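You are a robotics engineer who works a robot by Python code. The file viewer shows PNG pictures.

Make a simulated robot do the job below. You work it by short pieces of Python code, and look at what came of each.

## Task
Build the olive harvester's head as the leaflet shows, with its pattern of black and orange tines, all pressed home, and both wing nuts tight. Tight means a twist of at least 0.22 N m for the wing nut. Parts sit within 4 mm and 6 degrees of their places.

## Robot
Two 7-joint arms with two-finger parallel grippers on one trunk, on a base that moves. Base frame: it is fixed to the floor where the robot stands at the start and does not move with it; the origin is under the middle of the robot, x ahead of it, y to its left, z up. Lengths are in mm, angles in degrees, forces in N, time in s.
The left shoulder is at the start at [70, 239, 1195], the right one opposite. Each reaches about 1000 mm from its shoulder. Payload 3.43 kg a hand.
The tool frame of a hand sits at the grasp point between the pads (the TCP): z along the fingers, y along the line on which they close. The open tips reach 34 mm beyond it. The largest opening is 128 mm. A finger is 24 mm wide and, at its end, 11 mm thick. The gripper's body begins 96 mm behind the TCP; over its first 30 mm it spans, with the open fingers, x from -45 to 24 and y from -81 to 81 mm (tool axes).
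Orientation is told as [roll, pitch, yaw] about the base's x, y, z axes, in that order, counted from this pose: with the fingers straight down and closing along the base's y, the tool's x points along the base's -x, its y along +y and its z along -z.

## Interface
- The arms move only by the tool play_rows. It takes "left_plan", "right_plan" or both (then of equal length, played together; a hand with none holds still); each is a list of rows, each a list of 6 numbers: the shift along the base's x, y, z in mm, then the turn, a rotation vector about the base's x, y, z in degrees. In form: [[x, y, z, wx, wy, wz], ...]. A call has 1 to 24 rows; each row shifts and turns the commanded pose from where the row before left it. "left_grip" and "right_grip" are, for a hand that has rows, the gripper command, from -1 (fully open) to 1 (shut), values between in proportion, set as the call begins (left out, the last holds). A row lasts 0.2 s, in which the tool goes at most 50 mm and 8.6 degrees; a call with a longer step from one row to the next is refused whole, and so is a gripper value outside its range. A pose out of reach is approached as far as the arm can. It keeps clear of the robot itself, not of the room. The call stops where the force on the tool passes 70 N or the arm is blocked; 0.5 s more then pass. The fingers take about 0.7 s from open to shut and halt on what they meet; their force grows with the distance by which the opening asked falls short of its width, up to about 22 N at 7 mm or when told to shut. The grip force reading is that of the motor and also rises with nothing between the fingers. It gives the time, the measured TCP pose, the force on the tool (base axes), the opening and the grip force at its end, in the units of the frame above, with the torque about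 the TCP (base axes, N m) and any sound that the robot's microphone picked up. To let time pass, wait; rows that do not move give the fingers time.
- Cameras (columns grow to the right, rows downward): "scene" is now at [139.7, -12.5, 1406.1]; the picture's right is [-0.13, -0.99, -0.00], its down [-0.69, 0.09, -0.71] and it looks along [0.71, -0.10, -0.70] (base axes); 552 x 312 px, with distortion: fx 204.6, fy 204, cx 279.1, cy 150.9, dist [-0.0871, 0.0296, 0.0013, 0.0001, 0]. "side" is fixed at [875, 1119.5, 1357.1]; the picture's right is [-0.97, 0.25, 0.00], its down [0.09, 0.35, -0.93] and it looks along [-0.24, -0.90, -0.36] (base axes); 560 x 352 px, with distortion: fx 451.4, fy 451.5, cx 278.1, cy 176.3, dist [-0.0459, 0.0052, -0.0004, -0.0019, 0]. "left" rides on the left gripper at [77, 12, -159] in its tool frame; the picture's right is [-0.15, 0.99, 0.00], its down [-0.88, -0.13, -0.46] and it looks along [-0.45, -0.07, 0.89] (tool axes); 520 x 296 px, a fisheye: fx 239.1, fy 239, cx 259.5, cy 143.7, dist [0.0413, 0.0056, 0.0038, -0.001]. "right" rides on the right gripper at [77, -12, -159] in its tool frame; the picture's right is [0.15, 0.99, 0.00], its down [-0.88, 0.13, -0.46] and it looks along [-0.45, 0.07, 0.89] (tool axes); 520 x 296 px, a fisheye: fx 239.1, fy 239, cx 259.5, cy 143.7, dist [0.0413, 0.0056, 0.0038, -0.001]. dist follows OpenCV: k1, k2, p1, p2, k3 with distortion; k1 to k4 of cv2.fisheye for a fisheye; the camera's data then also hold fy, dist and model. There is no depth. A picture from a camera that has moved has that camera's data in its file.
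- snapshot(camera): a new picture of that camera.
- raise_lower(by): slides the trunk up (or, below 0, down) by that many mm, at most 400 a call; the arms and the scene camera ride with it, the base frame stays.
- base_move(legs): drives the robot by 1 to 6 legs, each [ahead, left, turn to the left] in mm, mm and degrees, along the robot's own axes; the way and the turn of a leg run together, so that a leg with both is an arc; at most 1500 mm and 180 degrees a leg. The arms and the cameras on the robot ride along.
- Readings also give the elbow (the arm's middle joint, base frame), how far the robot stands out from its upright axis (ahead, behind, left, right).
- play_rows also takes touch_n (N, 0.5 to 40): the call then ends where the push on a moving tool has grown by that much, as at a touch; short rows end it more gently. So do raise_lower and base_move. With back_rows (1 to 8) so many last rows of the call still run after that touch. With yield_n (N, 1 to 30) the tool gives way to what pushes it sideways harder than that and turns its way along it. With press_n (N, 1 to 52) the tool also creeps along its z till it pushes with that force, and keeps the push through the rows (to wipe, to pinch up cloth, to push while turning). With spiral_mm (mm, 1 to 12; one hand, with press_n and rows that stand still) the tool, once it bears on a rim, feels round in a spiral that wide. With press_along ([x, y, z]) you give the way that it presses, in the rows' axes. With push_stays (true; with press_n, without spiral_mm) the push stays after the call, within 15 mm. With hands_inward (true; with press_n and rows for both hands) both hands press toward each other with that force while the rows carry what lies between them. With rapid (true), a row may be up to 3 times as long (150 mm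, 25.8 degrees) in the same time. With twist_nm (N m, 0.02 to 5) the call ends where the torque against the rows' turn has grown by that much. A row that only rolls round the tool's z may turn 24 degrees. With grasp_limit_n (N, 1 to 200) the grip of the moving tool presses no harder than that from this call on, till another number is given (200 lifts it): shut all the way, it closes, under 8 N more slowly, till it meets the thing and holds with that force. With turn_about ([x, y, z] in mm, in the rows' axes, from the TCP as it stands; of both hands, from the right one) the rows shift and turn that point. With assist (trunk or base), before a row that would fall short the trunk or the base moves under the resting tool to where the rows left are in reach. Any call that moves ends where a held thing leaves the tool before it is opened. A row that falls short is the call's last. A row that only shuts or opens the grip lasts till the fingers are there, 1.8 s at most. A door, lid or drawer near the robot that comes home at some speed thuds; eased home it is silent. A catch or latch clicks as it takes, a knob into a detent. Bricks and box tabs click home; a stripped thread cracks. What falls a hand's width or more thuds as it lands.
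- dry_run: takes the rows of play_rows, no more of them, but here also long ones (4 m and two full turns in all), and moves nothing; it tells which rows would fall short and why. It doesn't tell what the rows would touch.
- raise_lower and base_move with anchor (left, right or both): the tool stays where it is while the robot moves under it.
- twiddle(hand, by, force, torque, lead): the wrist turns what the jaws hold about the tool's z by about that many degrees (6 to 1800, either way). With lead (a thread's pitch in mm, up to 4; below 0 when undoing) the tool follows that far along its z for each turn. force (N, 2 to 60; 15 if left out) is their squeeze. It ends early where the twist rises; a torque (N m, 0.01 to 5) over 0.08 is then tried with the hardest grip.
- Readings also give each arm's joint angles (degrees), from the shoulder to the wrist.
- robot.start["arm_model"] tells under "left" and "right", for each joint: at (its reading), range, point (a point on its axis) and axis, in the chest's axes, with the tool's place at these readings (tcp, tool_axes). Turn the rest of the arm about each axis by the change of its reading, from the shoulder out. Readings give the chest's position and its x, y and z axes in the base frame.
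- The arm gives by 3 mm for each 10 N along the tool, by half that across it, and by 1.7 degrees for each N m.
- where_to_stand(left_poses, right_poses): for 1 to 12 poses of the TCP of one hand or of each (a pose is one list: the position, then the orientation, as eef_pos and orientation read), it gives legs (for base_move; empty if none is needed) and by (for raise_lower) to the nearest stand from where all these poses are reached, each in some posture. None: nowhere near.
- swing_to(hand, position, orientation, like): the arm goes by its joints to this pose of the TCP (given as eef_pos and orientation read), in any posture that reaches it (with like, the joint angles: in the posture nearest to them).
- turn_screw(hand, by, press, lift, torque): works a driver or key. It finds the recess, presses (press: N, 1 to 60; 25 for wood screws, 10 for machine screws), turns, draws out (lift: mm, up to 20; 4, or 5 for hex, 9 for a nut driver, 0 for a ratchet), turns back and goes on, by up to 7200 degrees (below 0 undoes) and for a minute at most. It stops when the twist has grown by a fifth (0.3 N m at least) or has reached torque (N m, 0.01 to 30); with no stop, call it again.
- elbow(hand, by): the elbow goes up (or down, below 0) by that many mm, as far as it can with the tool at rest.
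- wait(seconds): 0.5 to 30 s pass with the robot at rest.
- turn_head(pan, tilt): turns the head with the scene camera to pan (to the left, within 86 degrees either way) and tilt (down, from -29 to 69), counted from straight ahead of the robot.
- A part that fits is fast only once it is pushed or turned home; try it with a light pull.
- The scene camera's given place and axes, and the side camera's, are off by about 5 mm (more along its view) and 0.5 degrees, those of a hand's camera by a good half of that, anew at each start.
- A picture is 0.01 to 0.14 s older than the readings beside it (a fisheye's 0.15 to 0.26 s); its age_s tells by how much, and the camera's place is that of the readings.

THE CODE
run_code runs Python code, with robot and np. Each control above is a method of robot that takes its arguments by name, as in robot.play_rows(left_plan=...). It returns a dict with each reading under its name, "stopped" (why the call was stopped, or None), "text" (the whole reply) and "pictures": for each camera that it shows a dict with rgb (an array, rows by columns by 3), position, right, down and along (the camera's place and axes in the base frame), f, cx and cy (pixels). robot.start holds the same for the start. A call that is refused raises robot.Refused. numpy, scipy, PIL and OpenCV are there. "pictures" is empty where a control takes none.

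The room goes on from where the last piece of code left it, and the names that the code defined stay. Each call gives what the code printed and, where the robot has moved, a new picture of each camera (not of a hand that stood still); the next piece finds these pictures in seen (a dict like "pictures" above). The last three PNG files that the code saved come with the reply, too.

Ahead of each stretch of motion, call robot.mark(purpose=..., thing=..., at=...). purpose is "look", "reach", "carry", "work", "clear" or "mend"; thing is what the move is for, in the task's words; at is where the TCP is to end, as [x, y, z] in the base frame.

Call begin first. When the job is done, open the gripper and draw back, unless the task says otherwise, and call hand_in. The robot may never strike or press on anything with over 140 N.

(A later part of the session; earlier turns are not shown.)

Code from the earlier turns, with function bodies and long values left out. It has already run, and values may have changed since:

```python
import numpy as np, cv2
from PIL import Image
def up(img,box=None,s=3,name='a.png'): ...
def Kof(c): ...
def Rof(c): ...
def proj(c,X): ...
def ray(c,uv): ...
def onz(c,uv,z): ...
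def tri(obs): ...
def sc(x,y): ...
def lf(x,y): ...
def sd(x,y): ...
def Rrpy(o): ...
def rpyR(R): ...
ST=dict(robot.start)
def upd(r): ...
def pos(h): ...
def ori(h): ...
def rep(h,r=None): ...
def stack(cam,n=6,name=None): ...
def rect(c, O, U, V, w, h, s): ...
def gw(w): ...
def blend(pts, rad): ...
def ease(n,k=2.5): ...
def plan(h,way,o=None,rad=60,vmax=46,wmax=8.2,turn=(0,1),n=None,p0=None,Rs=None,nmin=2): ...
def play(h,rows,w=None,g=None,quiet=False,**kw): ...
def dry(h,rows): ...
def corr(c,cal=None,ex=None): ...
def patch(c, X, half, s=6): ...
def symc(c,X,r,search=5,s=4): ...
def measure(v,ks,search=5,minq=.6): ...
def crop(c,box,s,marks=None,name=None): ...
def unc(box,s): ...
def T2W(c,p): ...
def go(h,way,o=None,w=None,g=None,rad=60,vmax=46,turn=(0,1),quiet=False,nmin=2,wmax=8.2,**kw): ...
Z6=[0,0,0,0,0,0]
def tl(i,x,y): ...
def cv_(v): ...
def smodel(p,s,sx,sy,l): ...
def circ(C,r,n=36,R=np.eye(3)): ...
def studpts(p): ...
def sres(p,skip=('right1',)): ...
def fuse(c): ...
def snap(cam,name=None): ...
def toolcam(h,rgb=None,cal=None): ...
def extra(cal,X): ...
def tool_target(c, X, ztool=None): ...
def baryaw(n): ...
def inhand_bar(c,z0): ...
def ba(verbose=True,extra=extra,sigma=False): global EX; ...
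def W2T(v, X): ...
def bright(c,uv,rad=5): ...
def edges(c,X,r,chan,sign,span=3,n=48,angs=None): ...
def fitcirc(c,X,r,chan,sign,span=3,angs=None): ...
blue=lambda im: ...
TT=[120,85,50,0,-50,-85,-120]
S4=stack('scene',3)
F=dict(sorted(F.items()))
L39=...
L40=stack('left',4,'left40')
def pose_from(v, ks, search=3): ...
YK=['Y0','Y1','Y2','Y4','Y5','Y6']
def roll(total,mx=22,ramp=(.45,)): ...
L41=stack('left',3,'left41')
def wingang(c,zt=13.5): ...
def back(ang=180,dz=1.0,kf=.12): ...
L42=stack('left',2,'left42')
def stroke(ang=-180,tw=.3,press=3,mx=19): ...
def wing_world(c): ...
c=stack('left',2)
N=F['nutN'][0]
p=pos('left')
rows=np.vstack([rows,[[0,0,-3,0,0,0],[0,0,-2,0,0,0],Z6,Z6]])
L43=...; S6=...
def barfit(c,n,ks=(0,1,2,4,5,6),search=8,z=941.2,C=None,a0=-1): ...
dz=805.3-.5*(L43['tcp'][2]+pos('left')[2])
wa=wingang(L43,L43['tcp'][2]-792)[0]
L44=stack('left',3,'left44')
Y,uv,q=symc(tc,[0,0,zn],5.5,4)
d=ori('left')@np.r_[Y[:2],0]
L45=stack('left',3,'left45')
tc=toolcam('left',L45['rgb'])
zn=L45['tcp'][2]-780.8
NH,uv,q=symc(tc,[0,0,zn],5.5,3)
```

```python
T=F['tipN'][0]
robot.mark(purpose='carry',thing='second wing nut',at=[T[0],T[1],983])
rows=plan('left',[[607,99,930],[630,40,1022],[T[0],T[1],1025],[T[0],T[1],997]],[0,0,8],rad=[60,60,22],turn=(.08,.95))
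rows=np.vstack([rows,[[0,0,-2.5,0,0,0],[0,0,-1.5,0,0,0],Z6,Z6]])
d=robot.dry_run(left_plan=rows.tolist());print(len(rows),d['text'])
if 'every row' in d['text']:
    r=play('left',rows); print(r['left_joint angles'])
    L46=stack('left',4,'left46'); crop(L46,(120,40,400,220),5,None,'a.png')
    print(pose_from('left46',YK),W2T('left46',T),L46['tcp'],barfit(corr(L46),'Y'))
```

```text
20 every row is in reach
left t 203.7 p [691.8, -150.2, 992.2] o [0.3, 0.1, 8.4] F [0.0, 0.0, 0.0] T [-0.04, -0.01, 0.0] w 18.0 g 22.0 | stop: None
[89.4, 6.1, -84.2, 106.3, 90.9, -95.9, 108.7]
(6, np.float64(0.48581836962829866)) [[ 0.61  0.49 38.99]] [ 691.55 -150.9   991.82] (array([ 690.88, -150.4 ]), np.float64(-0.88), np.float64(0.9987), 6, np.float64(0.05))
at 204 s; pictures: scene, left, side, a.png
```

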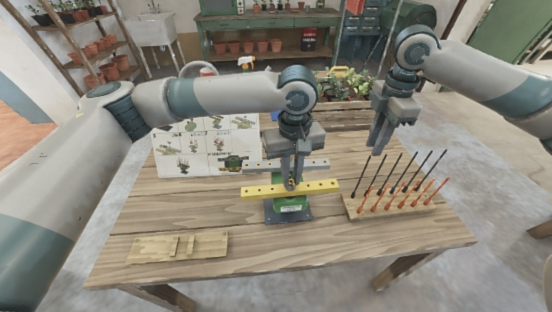

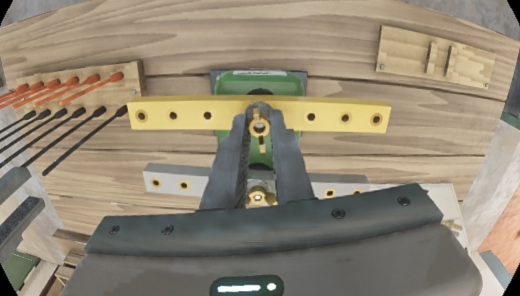

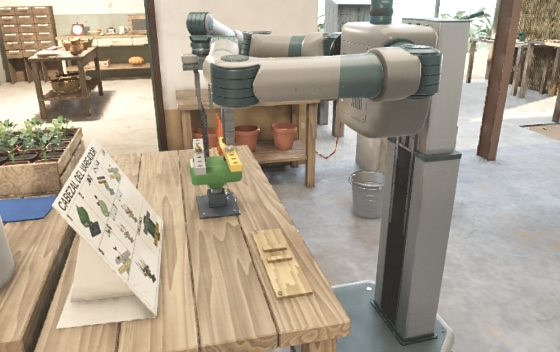

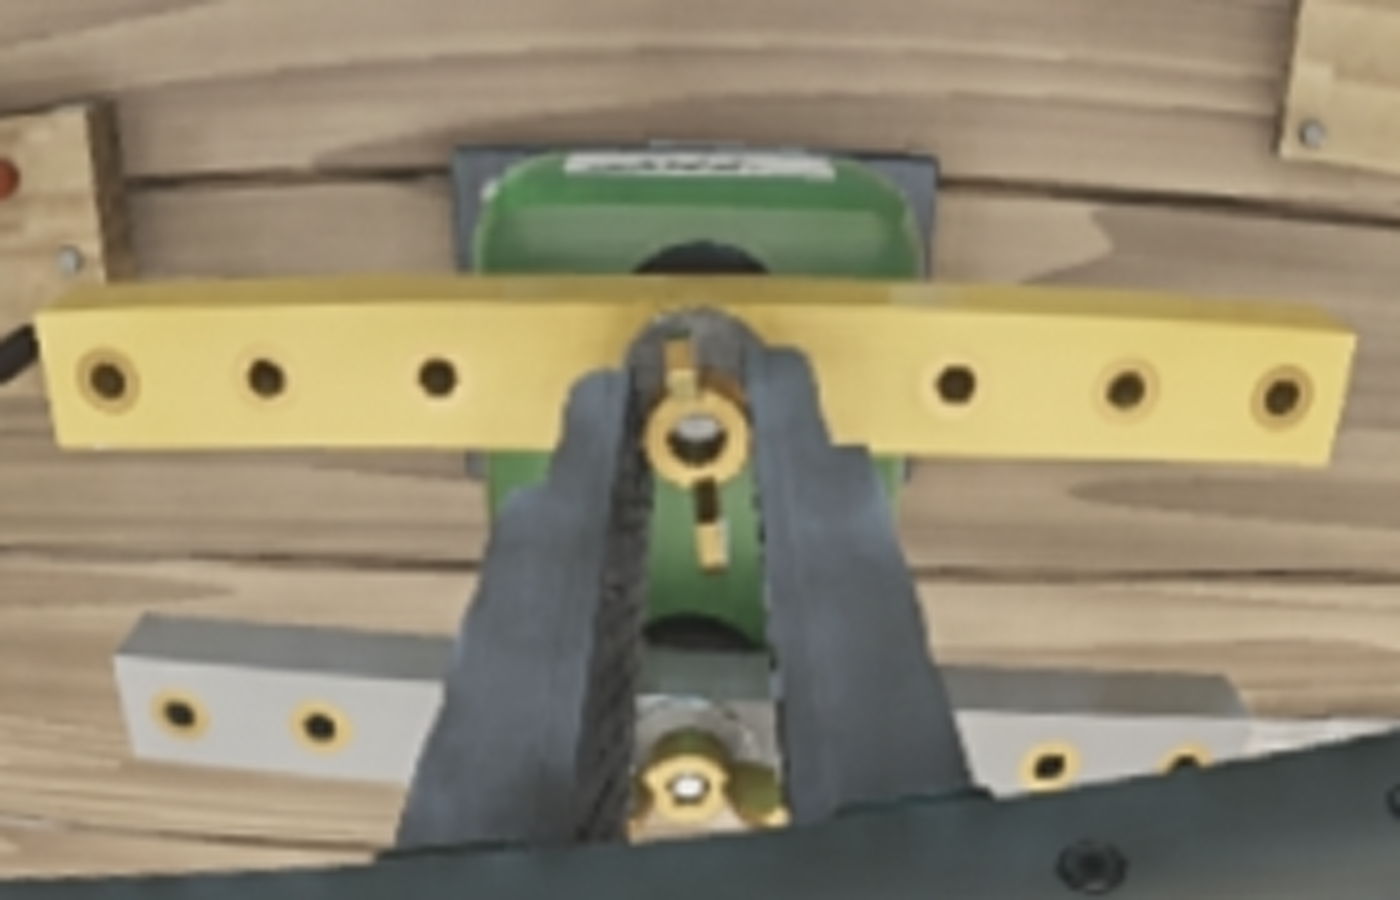

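```python
t=W2T('left46',T)[0]; d=ori('left')@np.r_[t[:2]-[-.1,.15],0]; print(d)
r=play('left',[[d[0]*.7,d[1]*.7,-1,-.15,0,0]]+[[0,0,-1.3,0,0,0]]*9,touch_n=3)
L47=stack('left',2,'left47'); ims=[crop(L47,(228,95,292,165),7)]
if pos('left')[2]<985.5:
    robot.mark(purpose='work',thing='second wing nut',at=[T[0],T[1],977.5])
    r=play('left',roll(-266,19),press_n=4,twist_nm=.25)
    c=snap('left'); print(wingang(c),ST['left_joint angles']); ims.append(crop(c,(228,95,292,165),7))
Image.fromarray(np.hstack(ims)).save('b.png')
```

```text
[-0.75  0.23  0.  ]
left t 205.7 p [690.2, -150.4, 985.8] o [0.2, 0.0, 8.4] F [2.6, -1.5, 0.1] T [-0.05, -0.11, 0.0] w 18.0 g 22.3 | stop: stopped in row 7 (left hand): the force on the tool changed by as much as was asked; the commanded pose now lies on the row's line, as far along as the tool got
at 206 s; pictures: scene, left, side, b.png
```

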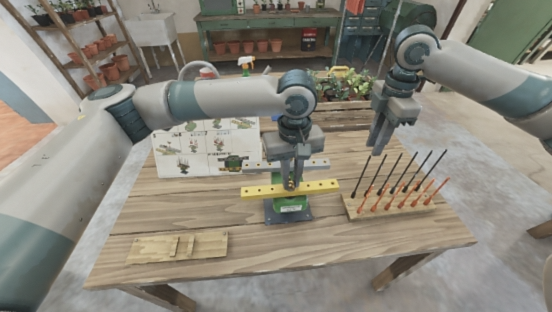

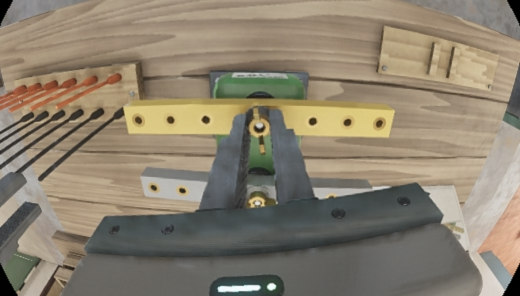

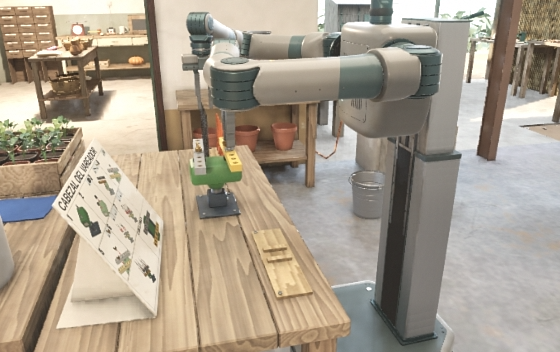

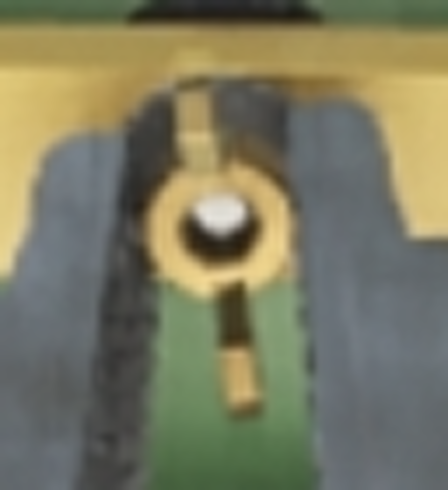

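```python
r=play('left',[[.5,-.3,-.6,0,0,0],[0,0,-1,0,0,0],[0,0,-1,0,0,0],[0,0,-.7,0,0,0]],touch_n=5)
ims=[crop(snap('left'),(228,95,292,165),7)]
if pos('left')[2]<985.2:
    robot.mark(purpose='work',thing='second wing nut',at=[T[0],T[1],977.5])
    r=play('left',roll(-266,19),press_n=4,twist_nm=.25)
    c=snap('left'); print(wingang(c),ST['left_joint angles']); ims.append(crop(c,(228,95,292,165),7))
Image.fromarray(np.hstack(ims)).save('b.png')
```

```text
left t 207.1 p [690.3, -150.4, 985.8] o [0.2, 0.1, 8.4] F [-0.7, -0.3, -0.6] T [-0.01, -0.02, 0.01] w 18.0 g 22.0 | stop: stopped in row 4 (left hand): the force on the tool changed by as much as was asked; the commanded pose now lies on the row's line, as far along as the tool got
at 207 s; pictures: scene, side, b.png
```

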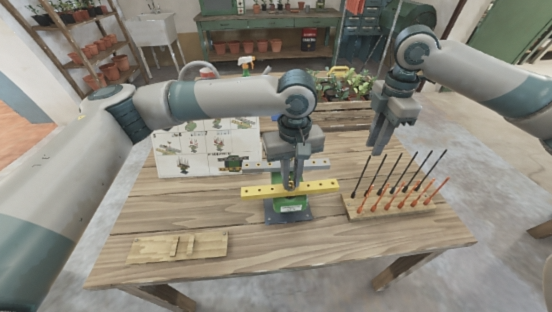

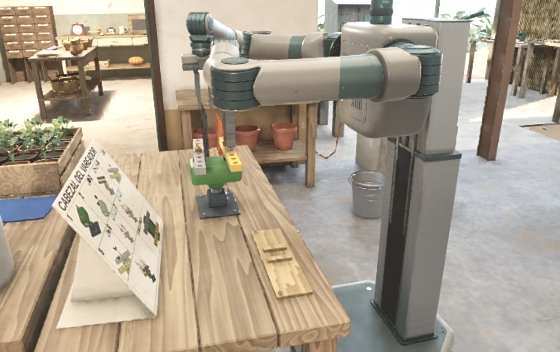

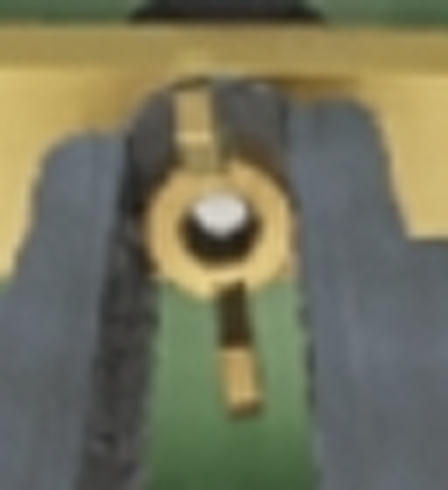

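```python
robot.mark(purpose='work',thing='second wing nut',at=[T[0],T[1],977.5])
r=play('left',roll(-266,19),press_n=4,twist_nm=.25)
c=stack('left',2); print(wingang(c),ST['left_joint angles'],c['tcp'])
Image.fromarray(np.hstack([crop(L40,(228,95,292,165),7),crop(L41,(228,95,292,165),7),crop(c,(228,95,292,165),7)])).save('b.png')
```

```text
left t 211.1 p [692.1, -150.6, 983.6] o [0.0, 0.1, 102.5] F [0.2, -0.5, 4.6] T [0.0, 0.01, -0.01] w 18.0 g 22.2 | stop: None
(np.float64(-2.5), np.float64(0.41)) [87.4, 6.2, -83.3, 106.5, 89.1, -96.6, -157.2] [ 692.32 -150.59  983.47]
at 211 s; pictures: scene, left, side, b.png
```

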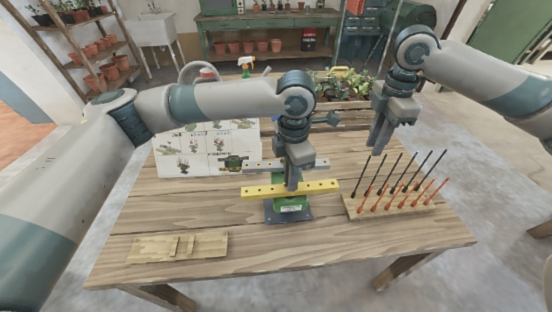

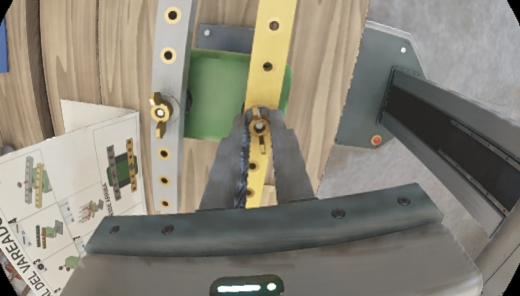

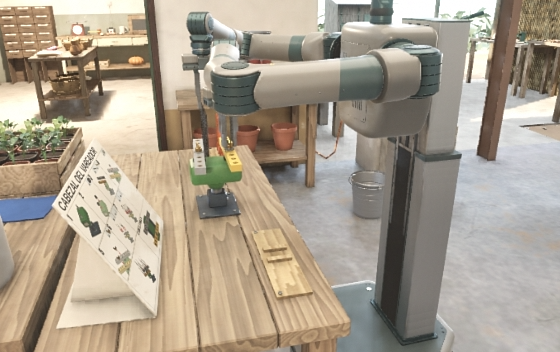

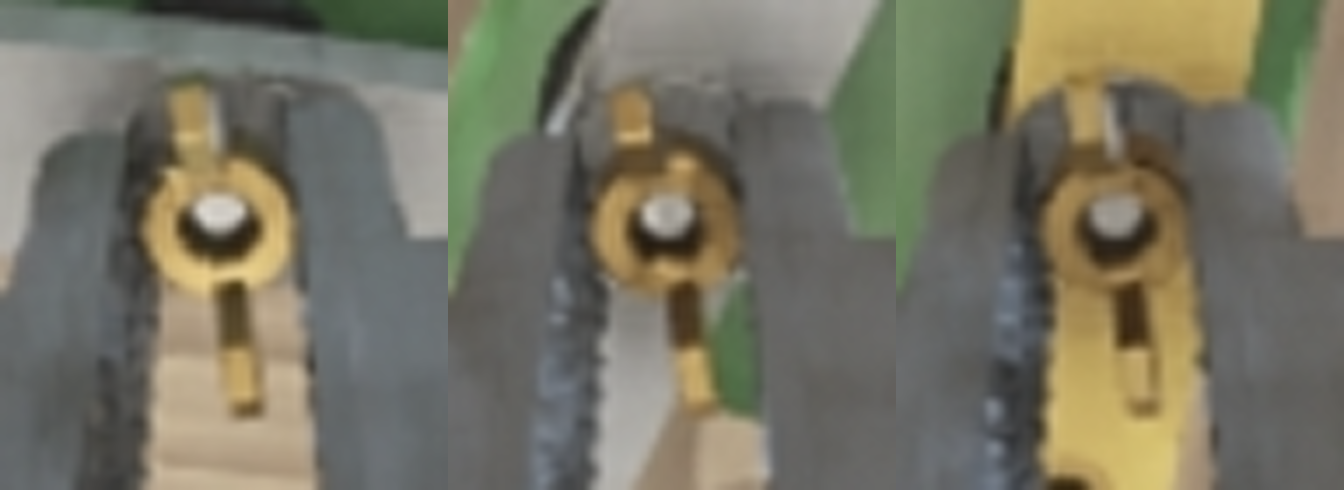

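```python
ims=[]
for i in range(6):
    ang=182 if i==0 else 180.5
    back(ang,dz=1.3 if i==0 else 1.0); r=stroke(-ang,tw=.15,mx=19)
    c=snap('left'); print(i,wingang(c),ST['left_joint angles'][6],c['tcp']); ims.append(crop(c,(228,95,292,165),7))
    if r['stopped'] or ST['left_torque'][2]>.09 or abs(wingang(c)[0])>12: break
while len(ims)<6: ims.append(ims[0]*0)
Image.fromarray(np.vstack([np.hstack(ims[:3]),np.hstack(ims[3:])])).save('b.png')
print(barfit(corr(stack('scene',3)),'Y',ks=(0,1,2,4,5,6)))
```

```text
left t 214.1 p [690.1, -150.9, 982.5] o [0.1, 0.1, -75.4] F [0.0, 0.2, 0.1] T [0.01, 0.01, 0.01] w 52.1 g 0.0 | stop: None
left t 217.9 p [692.2, -151.1, 983.2] o [-0.1, -0.1, 102.6] F [1.3, -0.2, 5.2] T [-0.02, -0.04, 0.06] w 18.2 g 22.0 | stop: None
0 (np.float64(-2.0), np.float64(0.47)) -156.9 [ 692.19 -150.98  983.34]
left t 220.7 p [691.6, -150.2, 981.5] o [0.2, 0.1, -77.0] F [1.0, 0.2, -0.7] T [0.0, 0.01, 0.01] w 52.1 g 0.0 | stop: None
left t 224.7 p [691.3, -149.7, 981.1] o [0.1, 0.0, 102.3] F [2.7, -1.2, 3.2] T [-0.04, -0.08, 0.02] w 18.1 g 22.3 | stop: None
1 (np.float64(-2.0), np.float64(0.45)) -157.4 [ 691.71 -149.81  980.73]
left t 227.5 p [691.1, -149.4, 980.6] o [0.2, 0.2, -76.9] F [-0.1, -0.5, 0.7] T [-0.02, 0.02, 0.0] w 52.1 g 0.1 | stop: None
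left t 231.2 p [690.6, -150.9, 979.1] o [0.2, 0.2, 102.2] F [4.2, -1.2, 2.3] T [-0.07, -0.07, 0.06] w 18.2 g 22.8 | stop: None
2 (np.float64(-2.0), np.float64(0.44)) -157.6 [ 690.79 -150.94  979.01]
left t 234.0 p [690.7, -149.7, 979.8] o [0.3, 0.1, -76.9] F [-0.1, -0.3, 0.6] T [-0.01, -0.02, 0.05] w 52.0 g 0.1 | stop: None
left t 237.9 p [691.8, -149.8, 980.1] o [0.2, 0.5, 102.5] F [1.9, -3.8, 4.5] T [-0.11, -0.06, 0.05] w 18.0 g 22.1 | stop: None
3 (np.float64(-0.5), np.float64(0.42)) -157.3 [ 691.97 -150.13  979.53]
left t 240.8 p [690.9, -149.9, 978.1] o [0.2, 0.1, -76.9] F [-0.2, 0.1, 0.0] T [0.01, 0.0, 0.0] w 51.7 g 0.0 | stop: None
left t 244.8 p [691.5, -151.3, 978.2] o [0.3, -0.1, 102.4] F [-0.8, -0.9, 3.5] T [-0.04, 0.01, 0.04] w 17.9 g 22.2 | stop: None
4 (np.float64(-1.5), np.float64(0.49)) -157.6 [ 691.75 -150.77  978.29]
left t 247.6 p [691.1, -150.1, 977.5] o [0.4, 0.2, -77.0] F [0.8, -0.5, 0.7] T [0.0, 0.01, 0.02] w 52.2 g 0.0 | stop: None
left t 251.6 p [690.3, -150.3, 976.7] o [0.2, 0.3, 102.6] F [2.2, -3.6, 1.7] T [-0.05, -0.03, 0.03] w 18.1 g 22.0 | stop: None
5 (np.float64(-1.5), np.float64(0.48)) -157.3 [ 690.95 -150.53  977.48]
(array([ 692.24, -150.79]), np.float64(-1.16), np.float64(1.0028), 6, np.float64(0.25))
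at 252 s; pictures: scene, left, side, b.png
```

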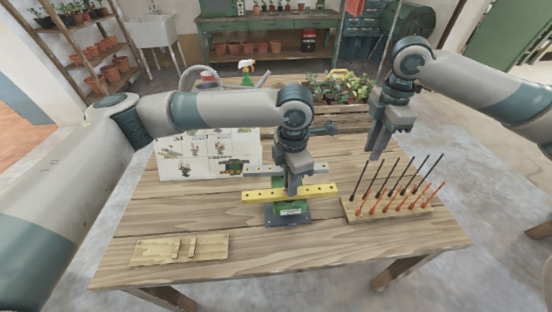

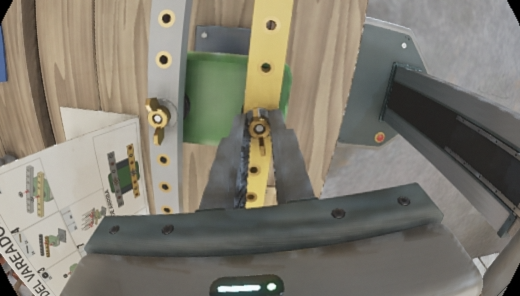

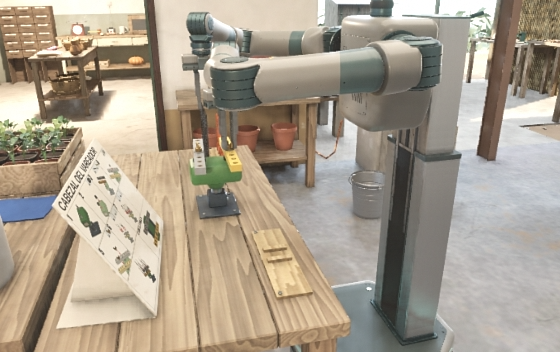

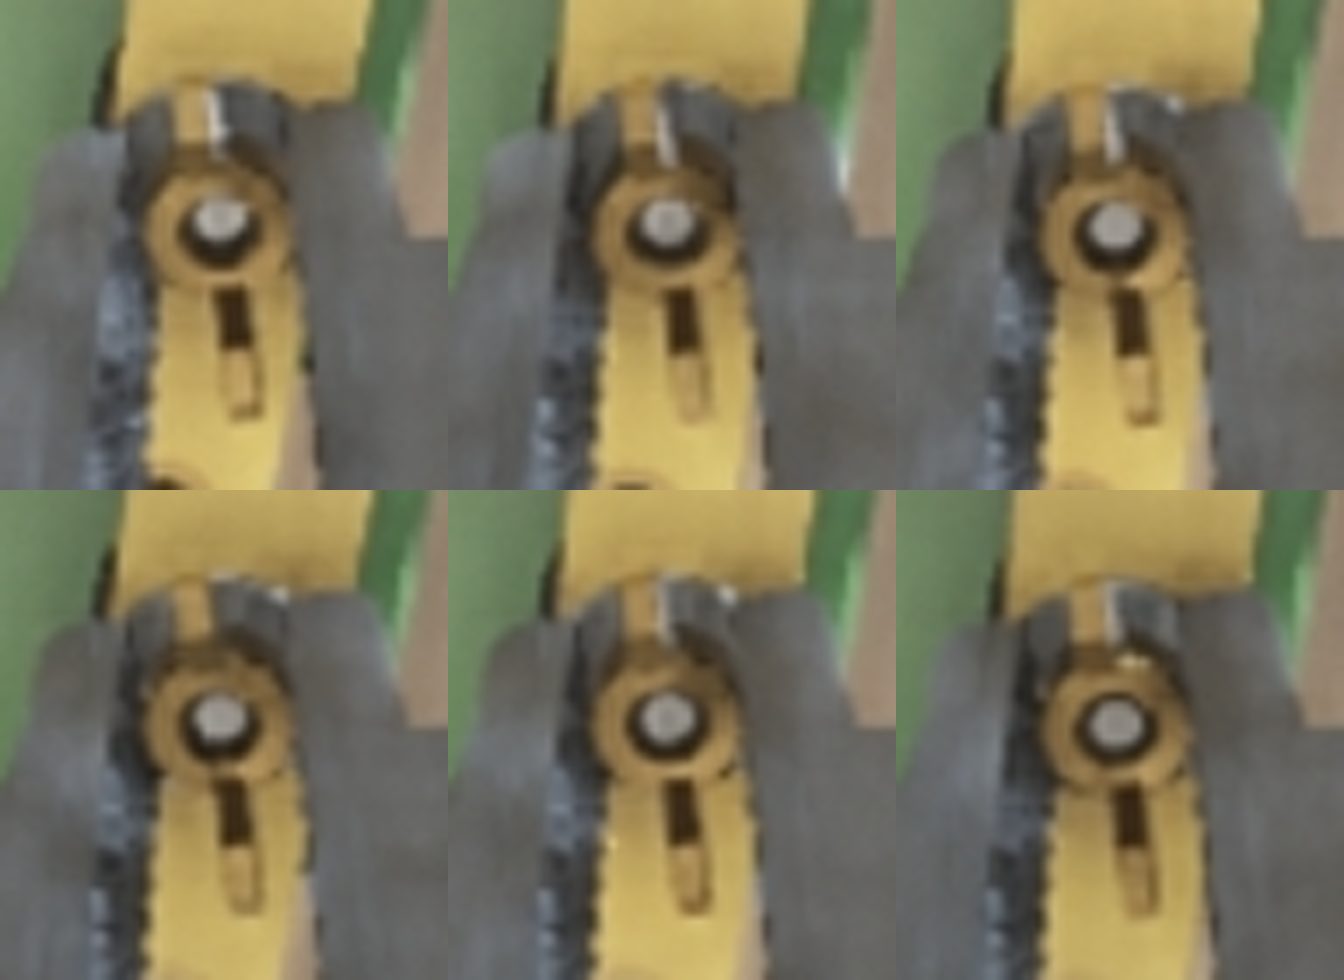

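```python
back(181,dz=2.0)
r=play('left',[Z6]+roll(-186,10),g=1,twist_nm=.34); print(r['stopped'],ST['left_torque'],ST['left_joint angles'][6])
c=stack('left',2); print(wing_world(c),c['tcp']); crop(c,(215,85,305,175),9,None,'b.png')
print(barfit(corr(stack('scene',3)),'Y'))
```

```text
left t 254.4 p [692.0, -151.0, 980.0] o [0.2, -0.2, -76.6] F [0.9, 0.1, -0.2] T [0.01, -0.02, -0.02] w 52.0 g 0.0 | stop: None
left t 260.9 p [692.7, -150.2, 978.5] o [0.2, 0.0, 98.1] F [-1.4, -0.6, 0.2] T [0.02, -0.04, 0.26] w 17.2 g 22.4 | stop: None
None [0.02, -0.04, 0.26] -161.9
(np.float64(119.64181970262054), np.float64(-21.5)) [ 692.36 -150.31  978.21]
(array([ 691.9 , -150.88]), np.float64(-4.04), np.float64(1.002), 6, np.float64(0.28))
at 261 s; pictures: scene, left, side, b.png
```

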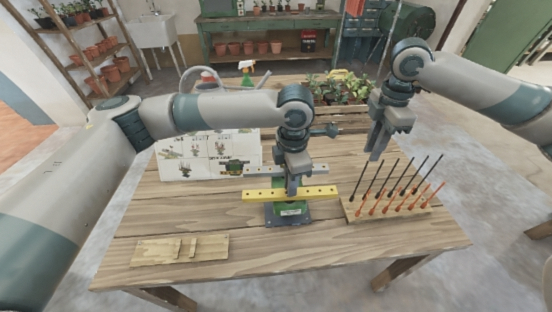

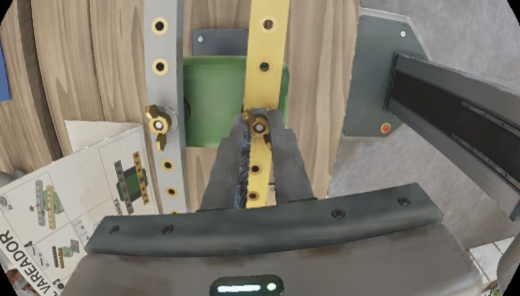

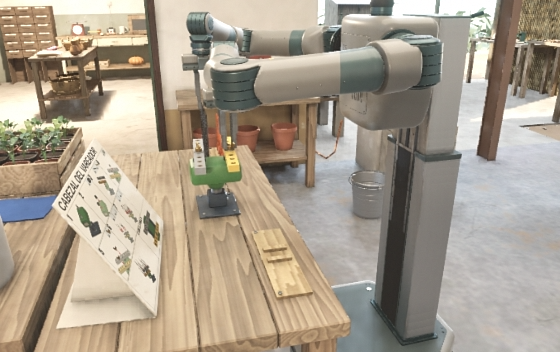

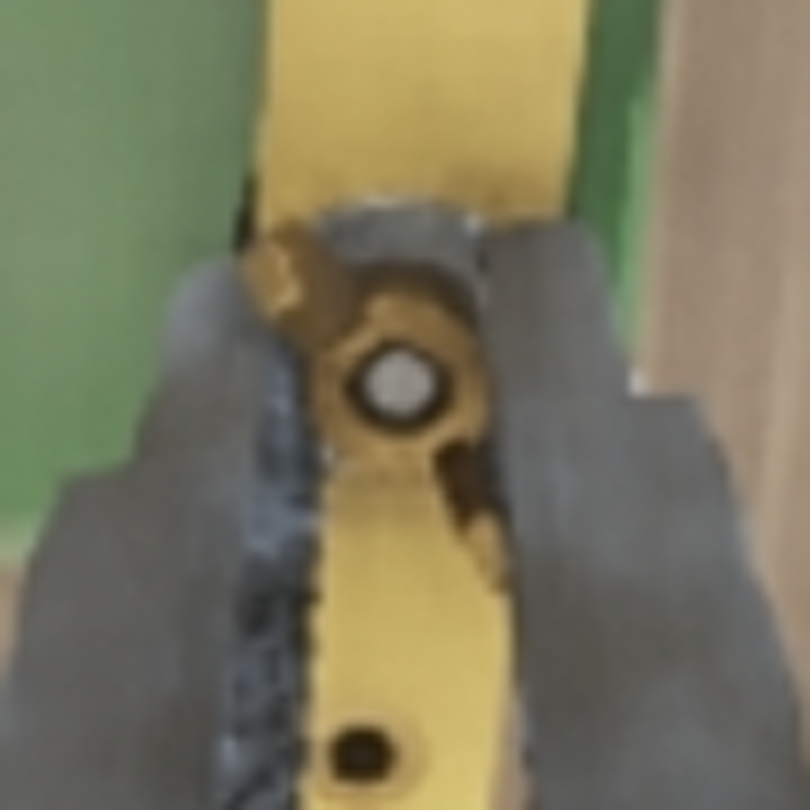

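```python
back(178,dz=.2)
c=snap('left'); print(wing_world(c),c['tcp'])
r=play('left',[Z6]+[[0,0,0,0,0,-2.5]]*9+[Z6]*2,g=1,twist_nm=.45); print(r['stopped'],ST['left_torque'],ST['left_joint angles'][6])
c=stack('left',2); print(wing_world(c),c['tcp']); crop(c,(215,85,305,175),9,None,'b.png')
```

```text
left t 263.6 p [690.4, -150.2, 979.3] o [0.4, 0.1, -84.6] F [-0.8, -1.0, 0.7] T [-0.01, -0.03, -0.01] w 51.8 g 0.0 | stop: None
(np.float64(129.4501014459574), np.float64(-34.0)) [ 690.88 -150.37  979.05]
left t 267.2 p [690.9, -149.9, 979.6] o [0.1, 0.1, -106.3] F [2.4, -1.0, 3.1] T [0.0, 0.02, 0.27] w 17.6 g 22.3 | stop: None
None [0.0, 0.02, 0.27] -6.1
(np.float64(99.13443235474988), np.float64(-25.5)) [ 691.13 -149.65  979.17]
at 267 s; pictures: scene, left, side, b.png
```

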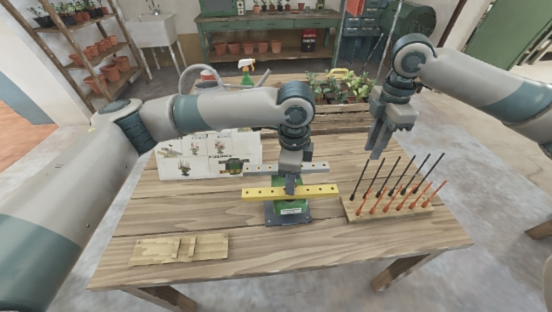

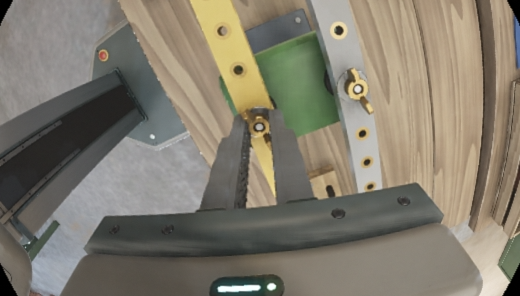

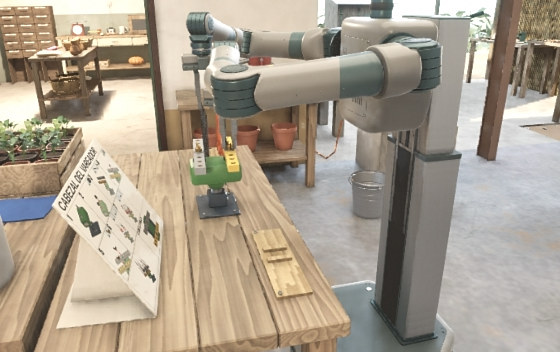

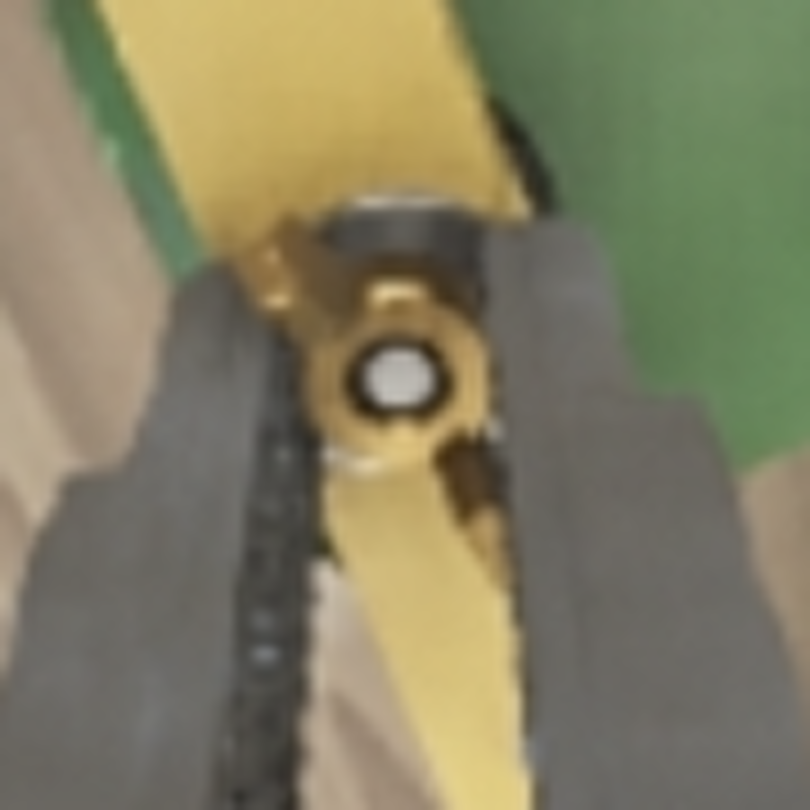

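```python
r=play('left',[[0,0,0,0,0,-2.5]]*6+[Z6]*2,twist_nm=.2); print(r['stopped'],ST['left_torque'],ST['left_joint angles'][6])
c=stack('left',2); print(wing_world(c),c['tcp']); crop(c,(215,85,305,175),9,None,'b.png')
S7=stack('scene',3); print(barfit(corr(S7),'Y'),barfit(corr(S7),'G'))
```

```text
left t 270.5 p [690.9, -149.9, 979.5] o [-0.1, -0.1, -121.8] F [-1.3, -0.3, -0.4] T [-0.05, -0.02, 0.24] w 17.6 g 21.7 | stop: None
None [-0.05, -0.02, 0.24] -21.7
(np.float64(79.7288786798606), np.float64(-21.5)) [ 690.51 -150.36  979.32]
(array([ 691.9 , -150.81]), np.float64(-4.23), np.float64(1.0028), 6, np.float64(0.31)) (array([ 781.88, -152.66]), np.float64(-3.91), np.float64(1.0028), 5, np.float64(0.38))
at 271 s; pictures: scene, left, side, b.png
```

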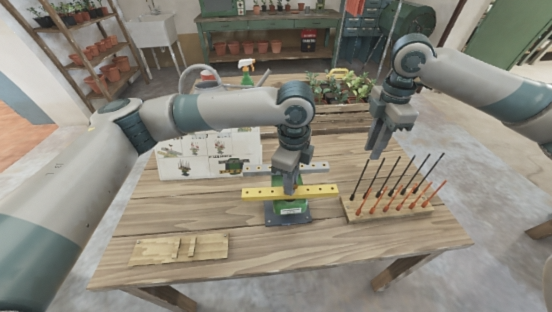

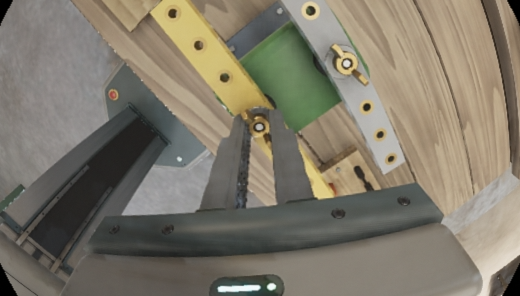

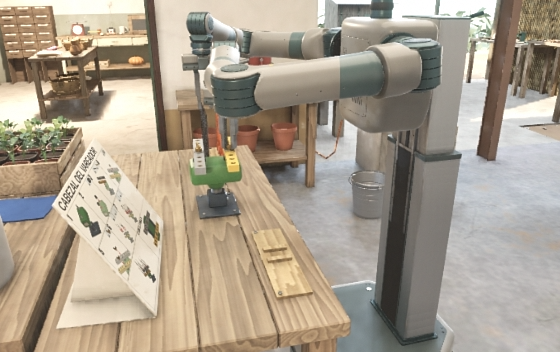

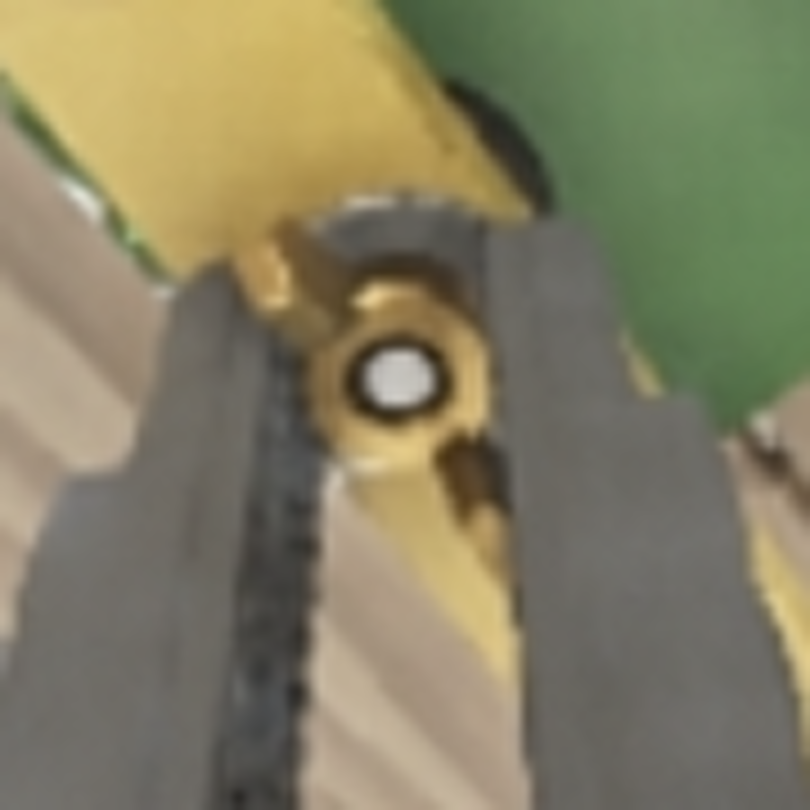

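```python
r=upd(robot.wait(seconds=.5)); print(ST['left_torque'])
r=play('left',[[0,0,0,0,0,-3]]*16,twist_nm=.12); print(r['text'][-300:],ST['left_torque'],ST['left_joint angles'][6])
c=stack('left',2); print(wing_world(c),c['tcp']); crop(c,(215,85,305,175),9,None,'b.png')
```

```text
[-0.03, -0.03, 0.17]
left t 271.8 p [692.0, -148.5, 979.5] o [0.0, -0.1, -122.0] F [0.0, 0.7, 0.2] T [0.01, 0.04, 0.04] w 17.2 g 22.0 | stop: stopped in row 2 (left hand): the torque grew by the amount asked; the commanded pose is now the measured one
nds out: [584.0, 299.0, 317.0, 666.0]
chest position: [220.7, -68.7, 1213.1]
chest axes: [[1.0, -0.0017, -0.0041], [0.0017, 1.0, 0.0016], [0.0041, -0.0016, 1.0]]
head pan, tilt: [-7.7, 44.1]
stopped in row 2 (left hand): the torque grew by the amount asked; the commanded pose is now the measured one [0.01, 0.04, 0.04] -22.0
(np.float64(77.47370594146655), np.float64(-19.5)) [ 691.67 -149.2   979.09]
at 272 s; pictures: scene, side, b.png
```

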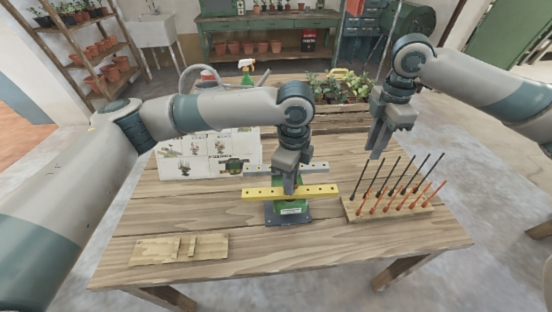

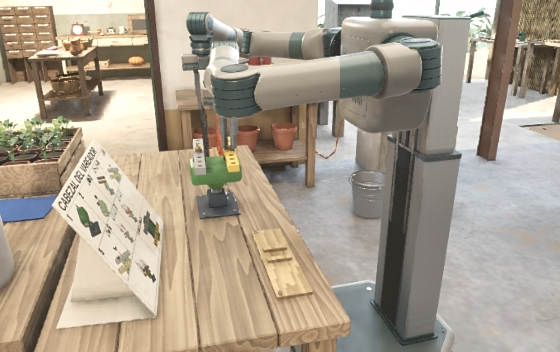

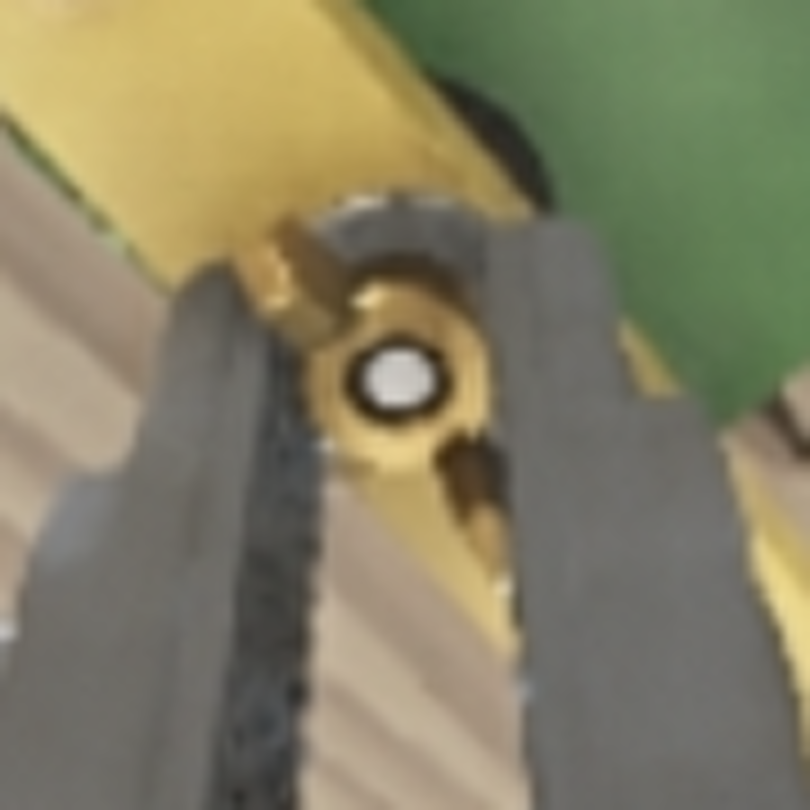

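```python
r=play('left',[[0,0,0,0,0,-2]]*18,twist_nm=.33); print(r['stopped'],ST['left_torque'],ST['left_joint angles'][6])
c=stack('left',2); print(wing_world(c),c['tcp']); crop(c,(215,85,305,175),9,None,'b.png')
```

```text
left t 273.0 p [691.9, -148.8, 979.5] o [-0.3, -0.1, -124.7] F [-0.5, -0.6, 0.0] T [-0.03, -0.03, 0.01] w 17.5 g 22.5 | stop: stopped in row 3 (left hand): the torque grew by the amount asked; the commanded pose is now the measured one
stopped in row 3 (left hand): the torque grew by the amount asked; the commanded pose is now the measured one [-0.03, -0.03, 0.01] -24.9
(np.float64(75.17791887027725), np.float64(-20.0)) [ 691.21 -148.79  978.88]
at 273 s; pictures: scene, side, b.png
```

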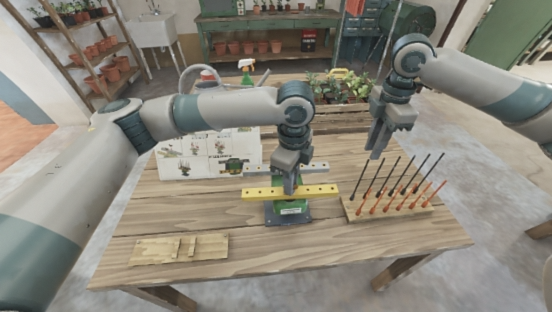

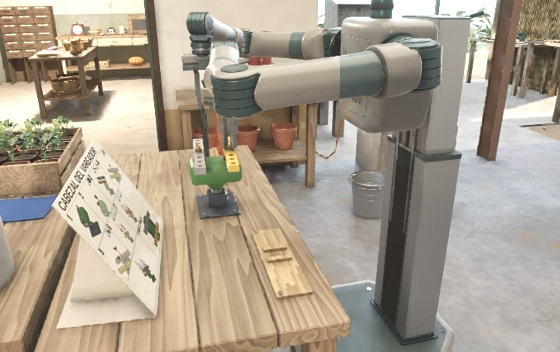

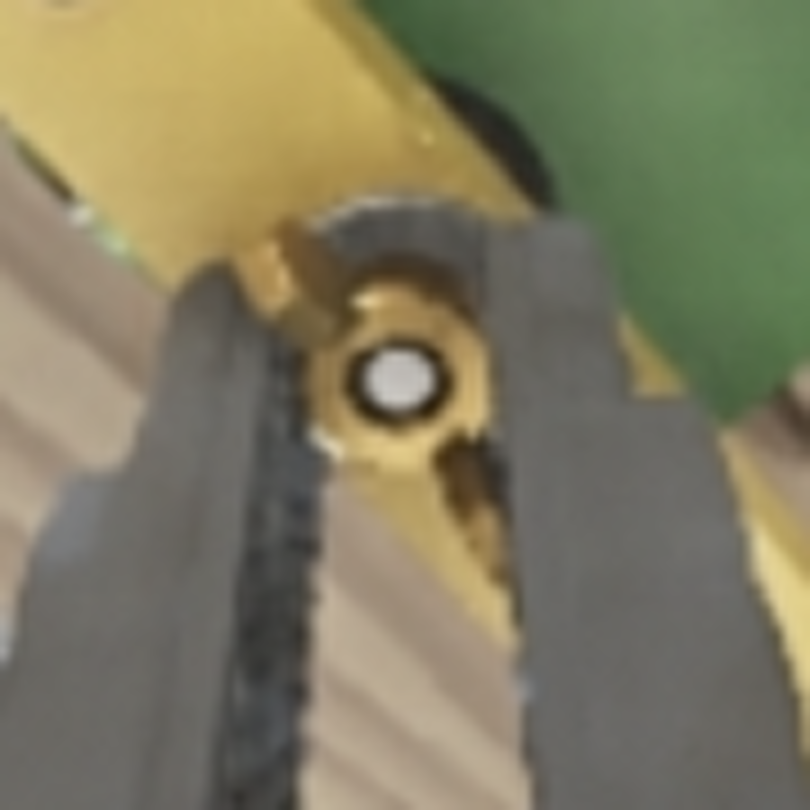

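```python
robot.mark(purpose='clear',thing='second wing nut',at=[691,-150,1012])
play('left',[Z6],w=52)
robot.mark(purpose='reach',thing='yellow bar',at=[695,-30,962])
p=pos('left')
rows=plan('left',[[p[0],p[1],1022],[695,-30,1015],[695,-30,966]],[0,0,-91.2],rad=[22,25],turn=(.2,.85),vmax=36)
play('left',np.vstack([rows,[[0,0,-2.5,0,0,0],[0,0,-1.5,0,0,0],Z6,Z6]]))
L48=stack('left',3,'left48'); crop(L48,(120,0,400,220),5,None,'a.png')
c=corr(L48)
print(barfit(c,'Y',ks=(0,1,2),a0=-4.2,search=4),barfit(c,'G',ks=(0,1,2),a0=-4.2,search=4),L48['tcp'])
```

```text
left t 273.5 p [692.4, -148.5, 979.6] o [-0.3, -0.1, -124.7] F [0.3, 0.2, 1.0] T [0.01, 0.03, 0.0] w 52.2 g 0.0 | stop: None
left t 276.2 p [694.6, -30.9, 960.7] o [0.1, 0.3, -91.6] F [-0.4, -1.3, -0.8] T [-0.01, 0.05, 0.02] w 52.2 g 0.0 | stop: None
(array([ 690.69, -150.45]), np.float64(-3.83), np.float64(1.0045), 3, np.float64(0.04)) (array([ 780.76, -152.41]), np.float64(-4.01), np.float64(1.0045), 3, np.float64(0.1)) [693.56 -31.49 960.98]
at 276 s; pictures: scene, left, side, a.png
```

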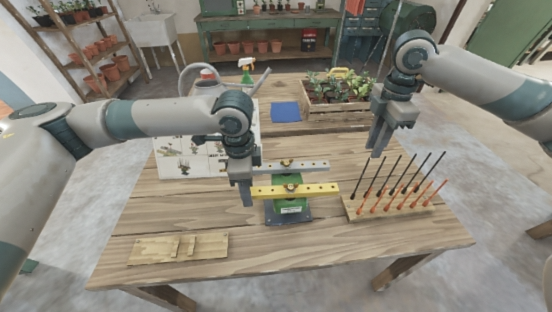

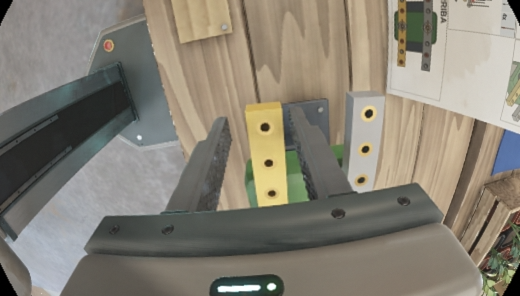

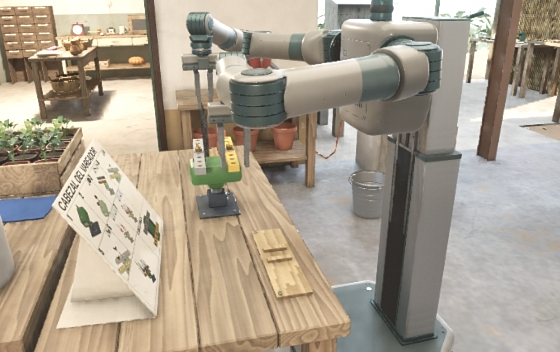

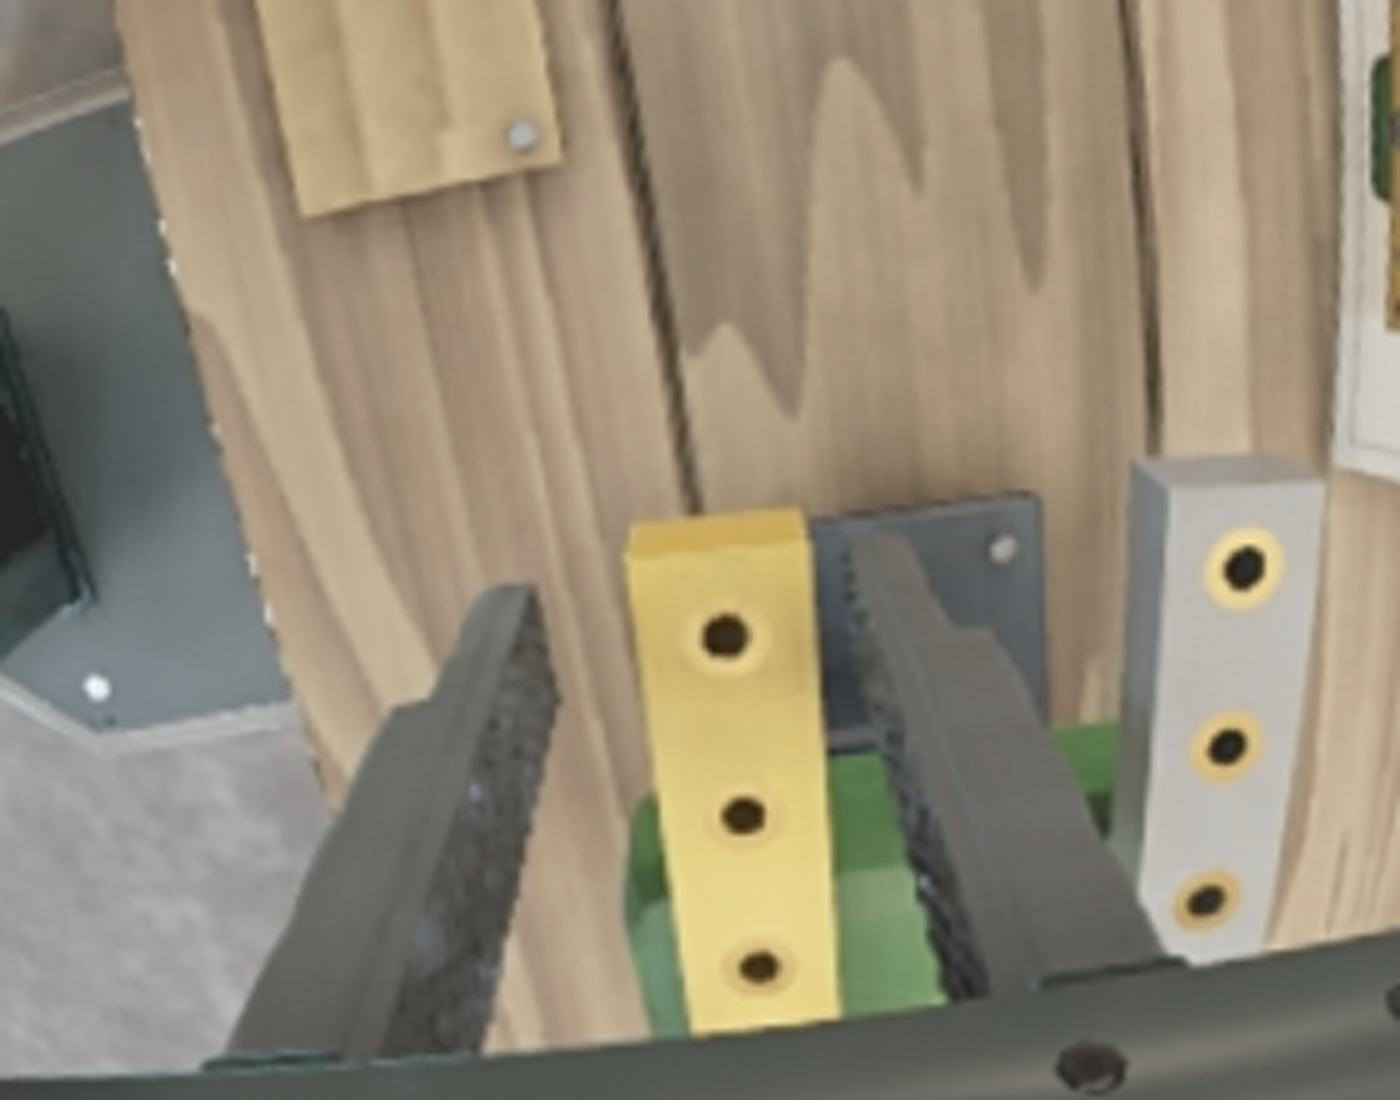

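```python
robot.mark(purpose='work',thing='yellow bar',at=[681.5,-30,961])
r=play('left',[[-3,0,0,0,0,0],[-2.5,0,0,0,0,0]]+[[-1.35,0,0,0,0,0]]*5+[Z6]*2,touch_n=10); print(r.get('left_mean force'))
L49=stack('left',3,'left49'); crop(L49,(120,0,400,220),5,None,'a.png')
c=corr(L49)
print(barfit(c,'Y',ks=(0,1,2),a0=-2.5,search=5),barfit(c,'G',ks=(0,1,2),a0=-4.2,search=4),L49['tcp'])
S7=stack('scene',3); print(barfit(corr(S7),'Y',a0=-2.5),barfit(corr(S7),'G',a0=-2.5))
```

```text
left t 278.4 p [682.6, -32.6, 963.3] o [0.2, 0.0, -91.5] F [1.0, 1.1, -0.3] T [-0.03, -0.02, 0.04] w 52.9 g 1.2 | stop: None
[1.87, 0.93, -0.64]
(array([ 690.92, -153.23]), np.float64(-1.24), np.float64(1.0148), 3, np.float64(0.03)) (array([ 781.7 , -154.31]), np.float64(-3.73), np.float64(1.0093), 3, np.float64(0.06)) [681.98 -32.4  961.96]
(array([ 691.9 , -150.95]), np.float64(-1.09), np.float64(1.0017), 5, np.float64(0.22)) (array([ 782.34, -152.71]), np.float64(-4.02), np.float64(1.003), 4, np.float64(0.2))
at 278 s; pictures: scene, left, side, a.png
```

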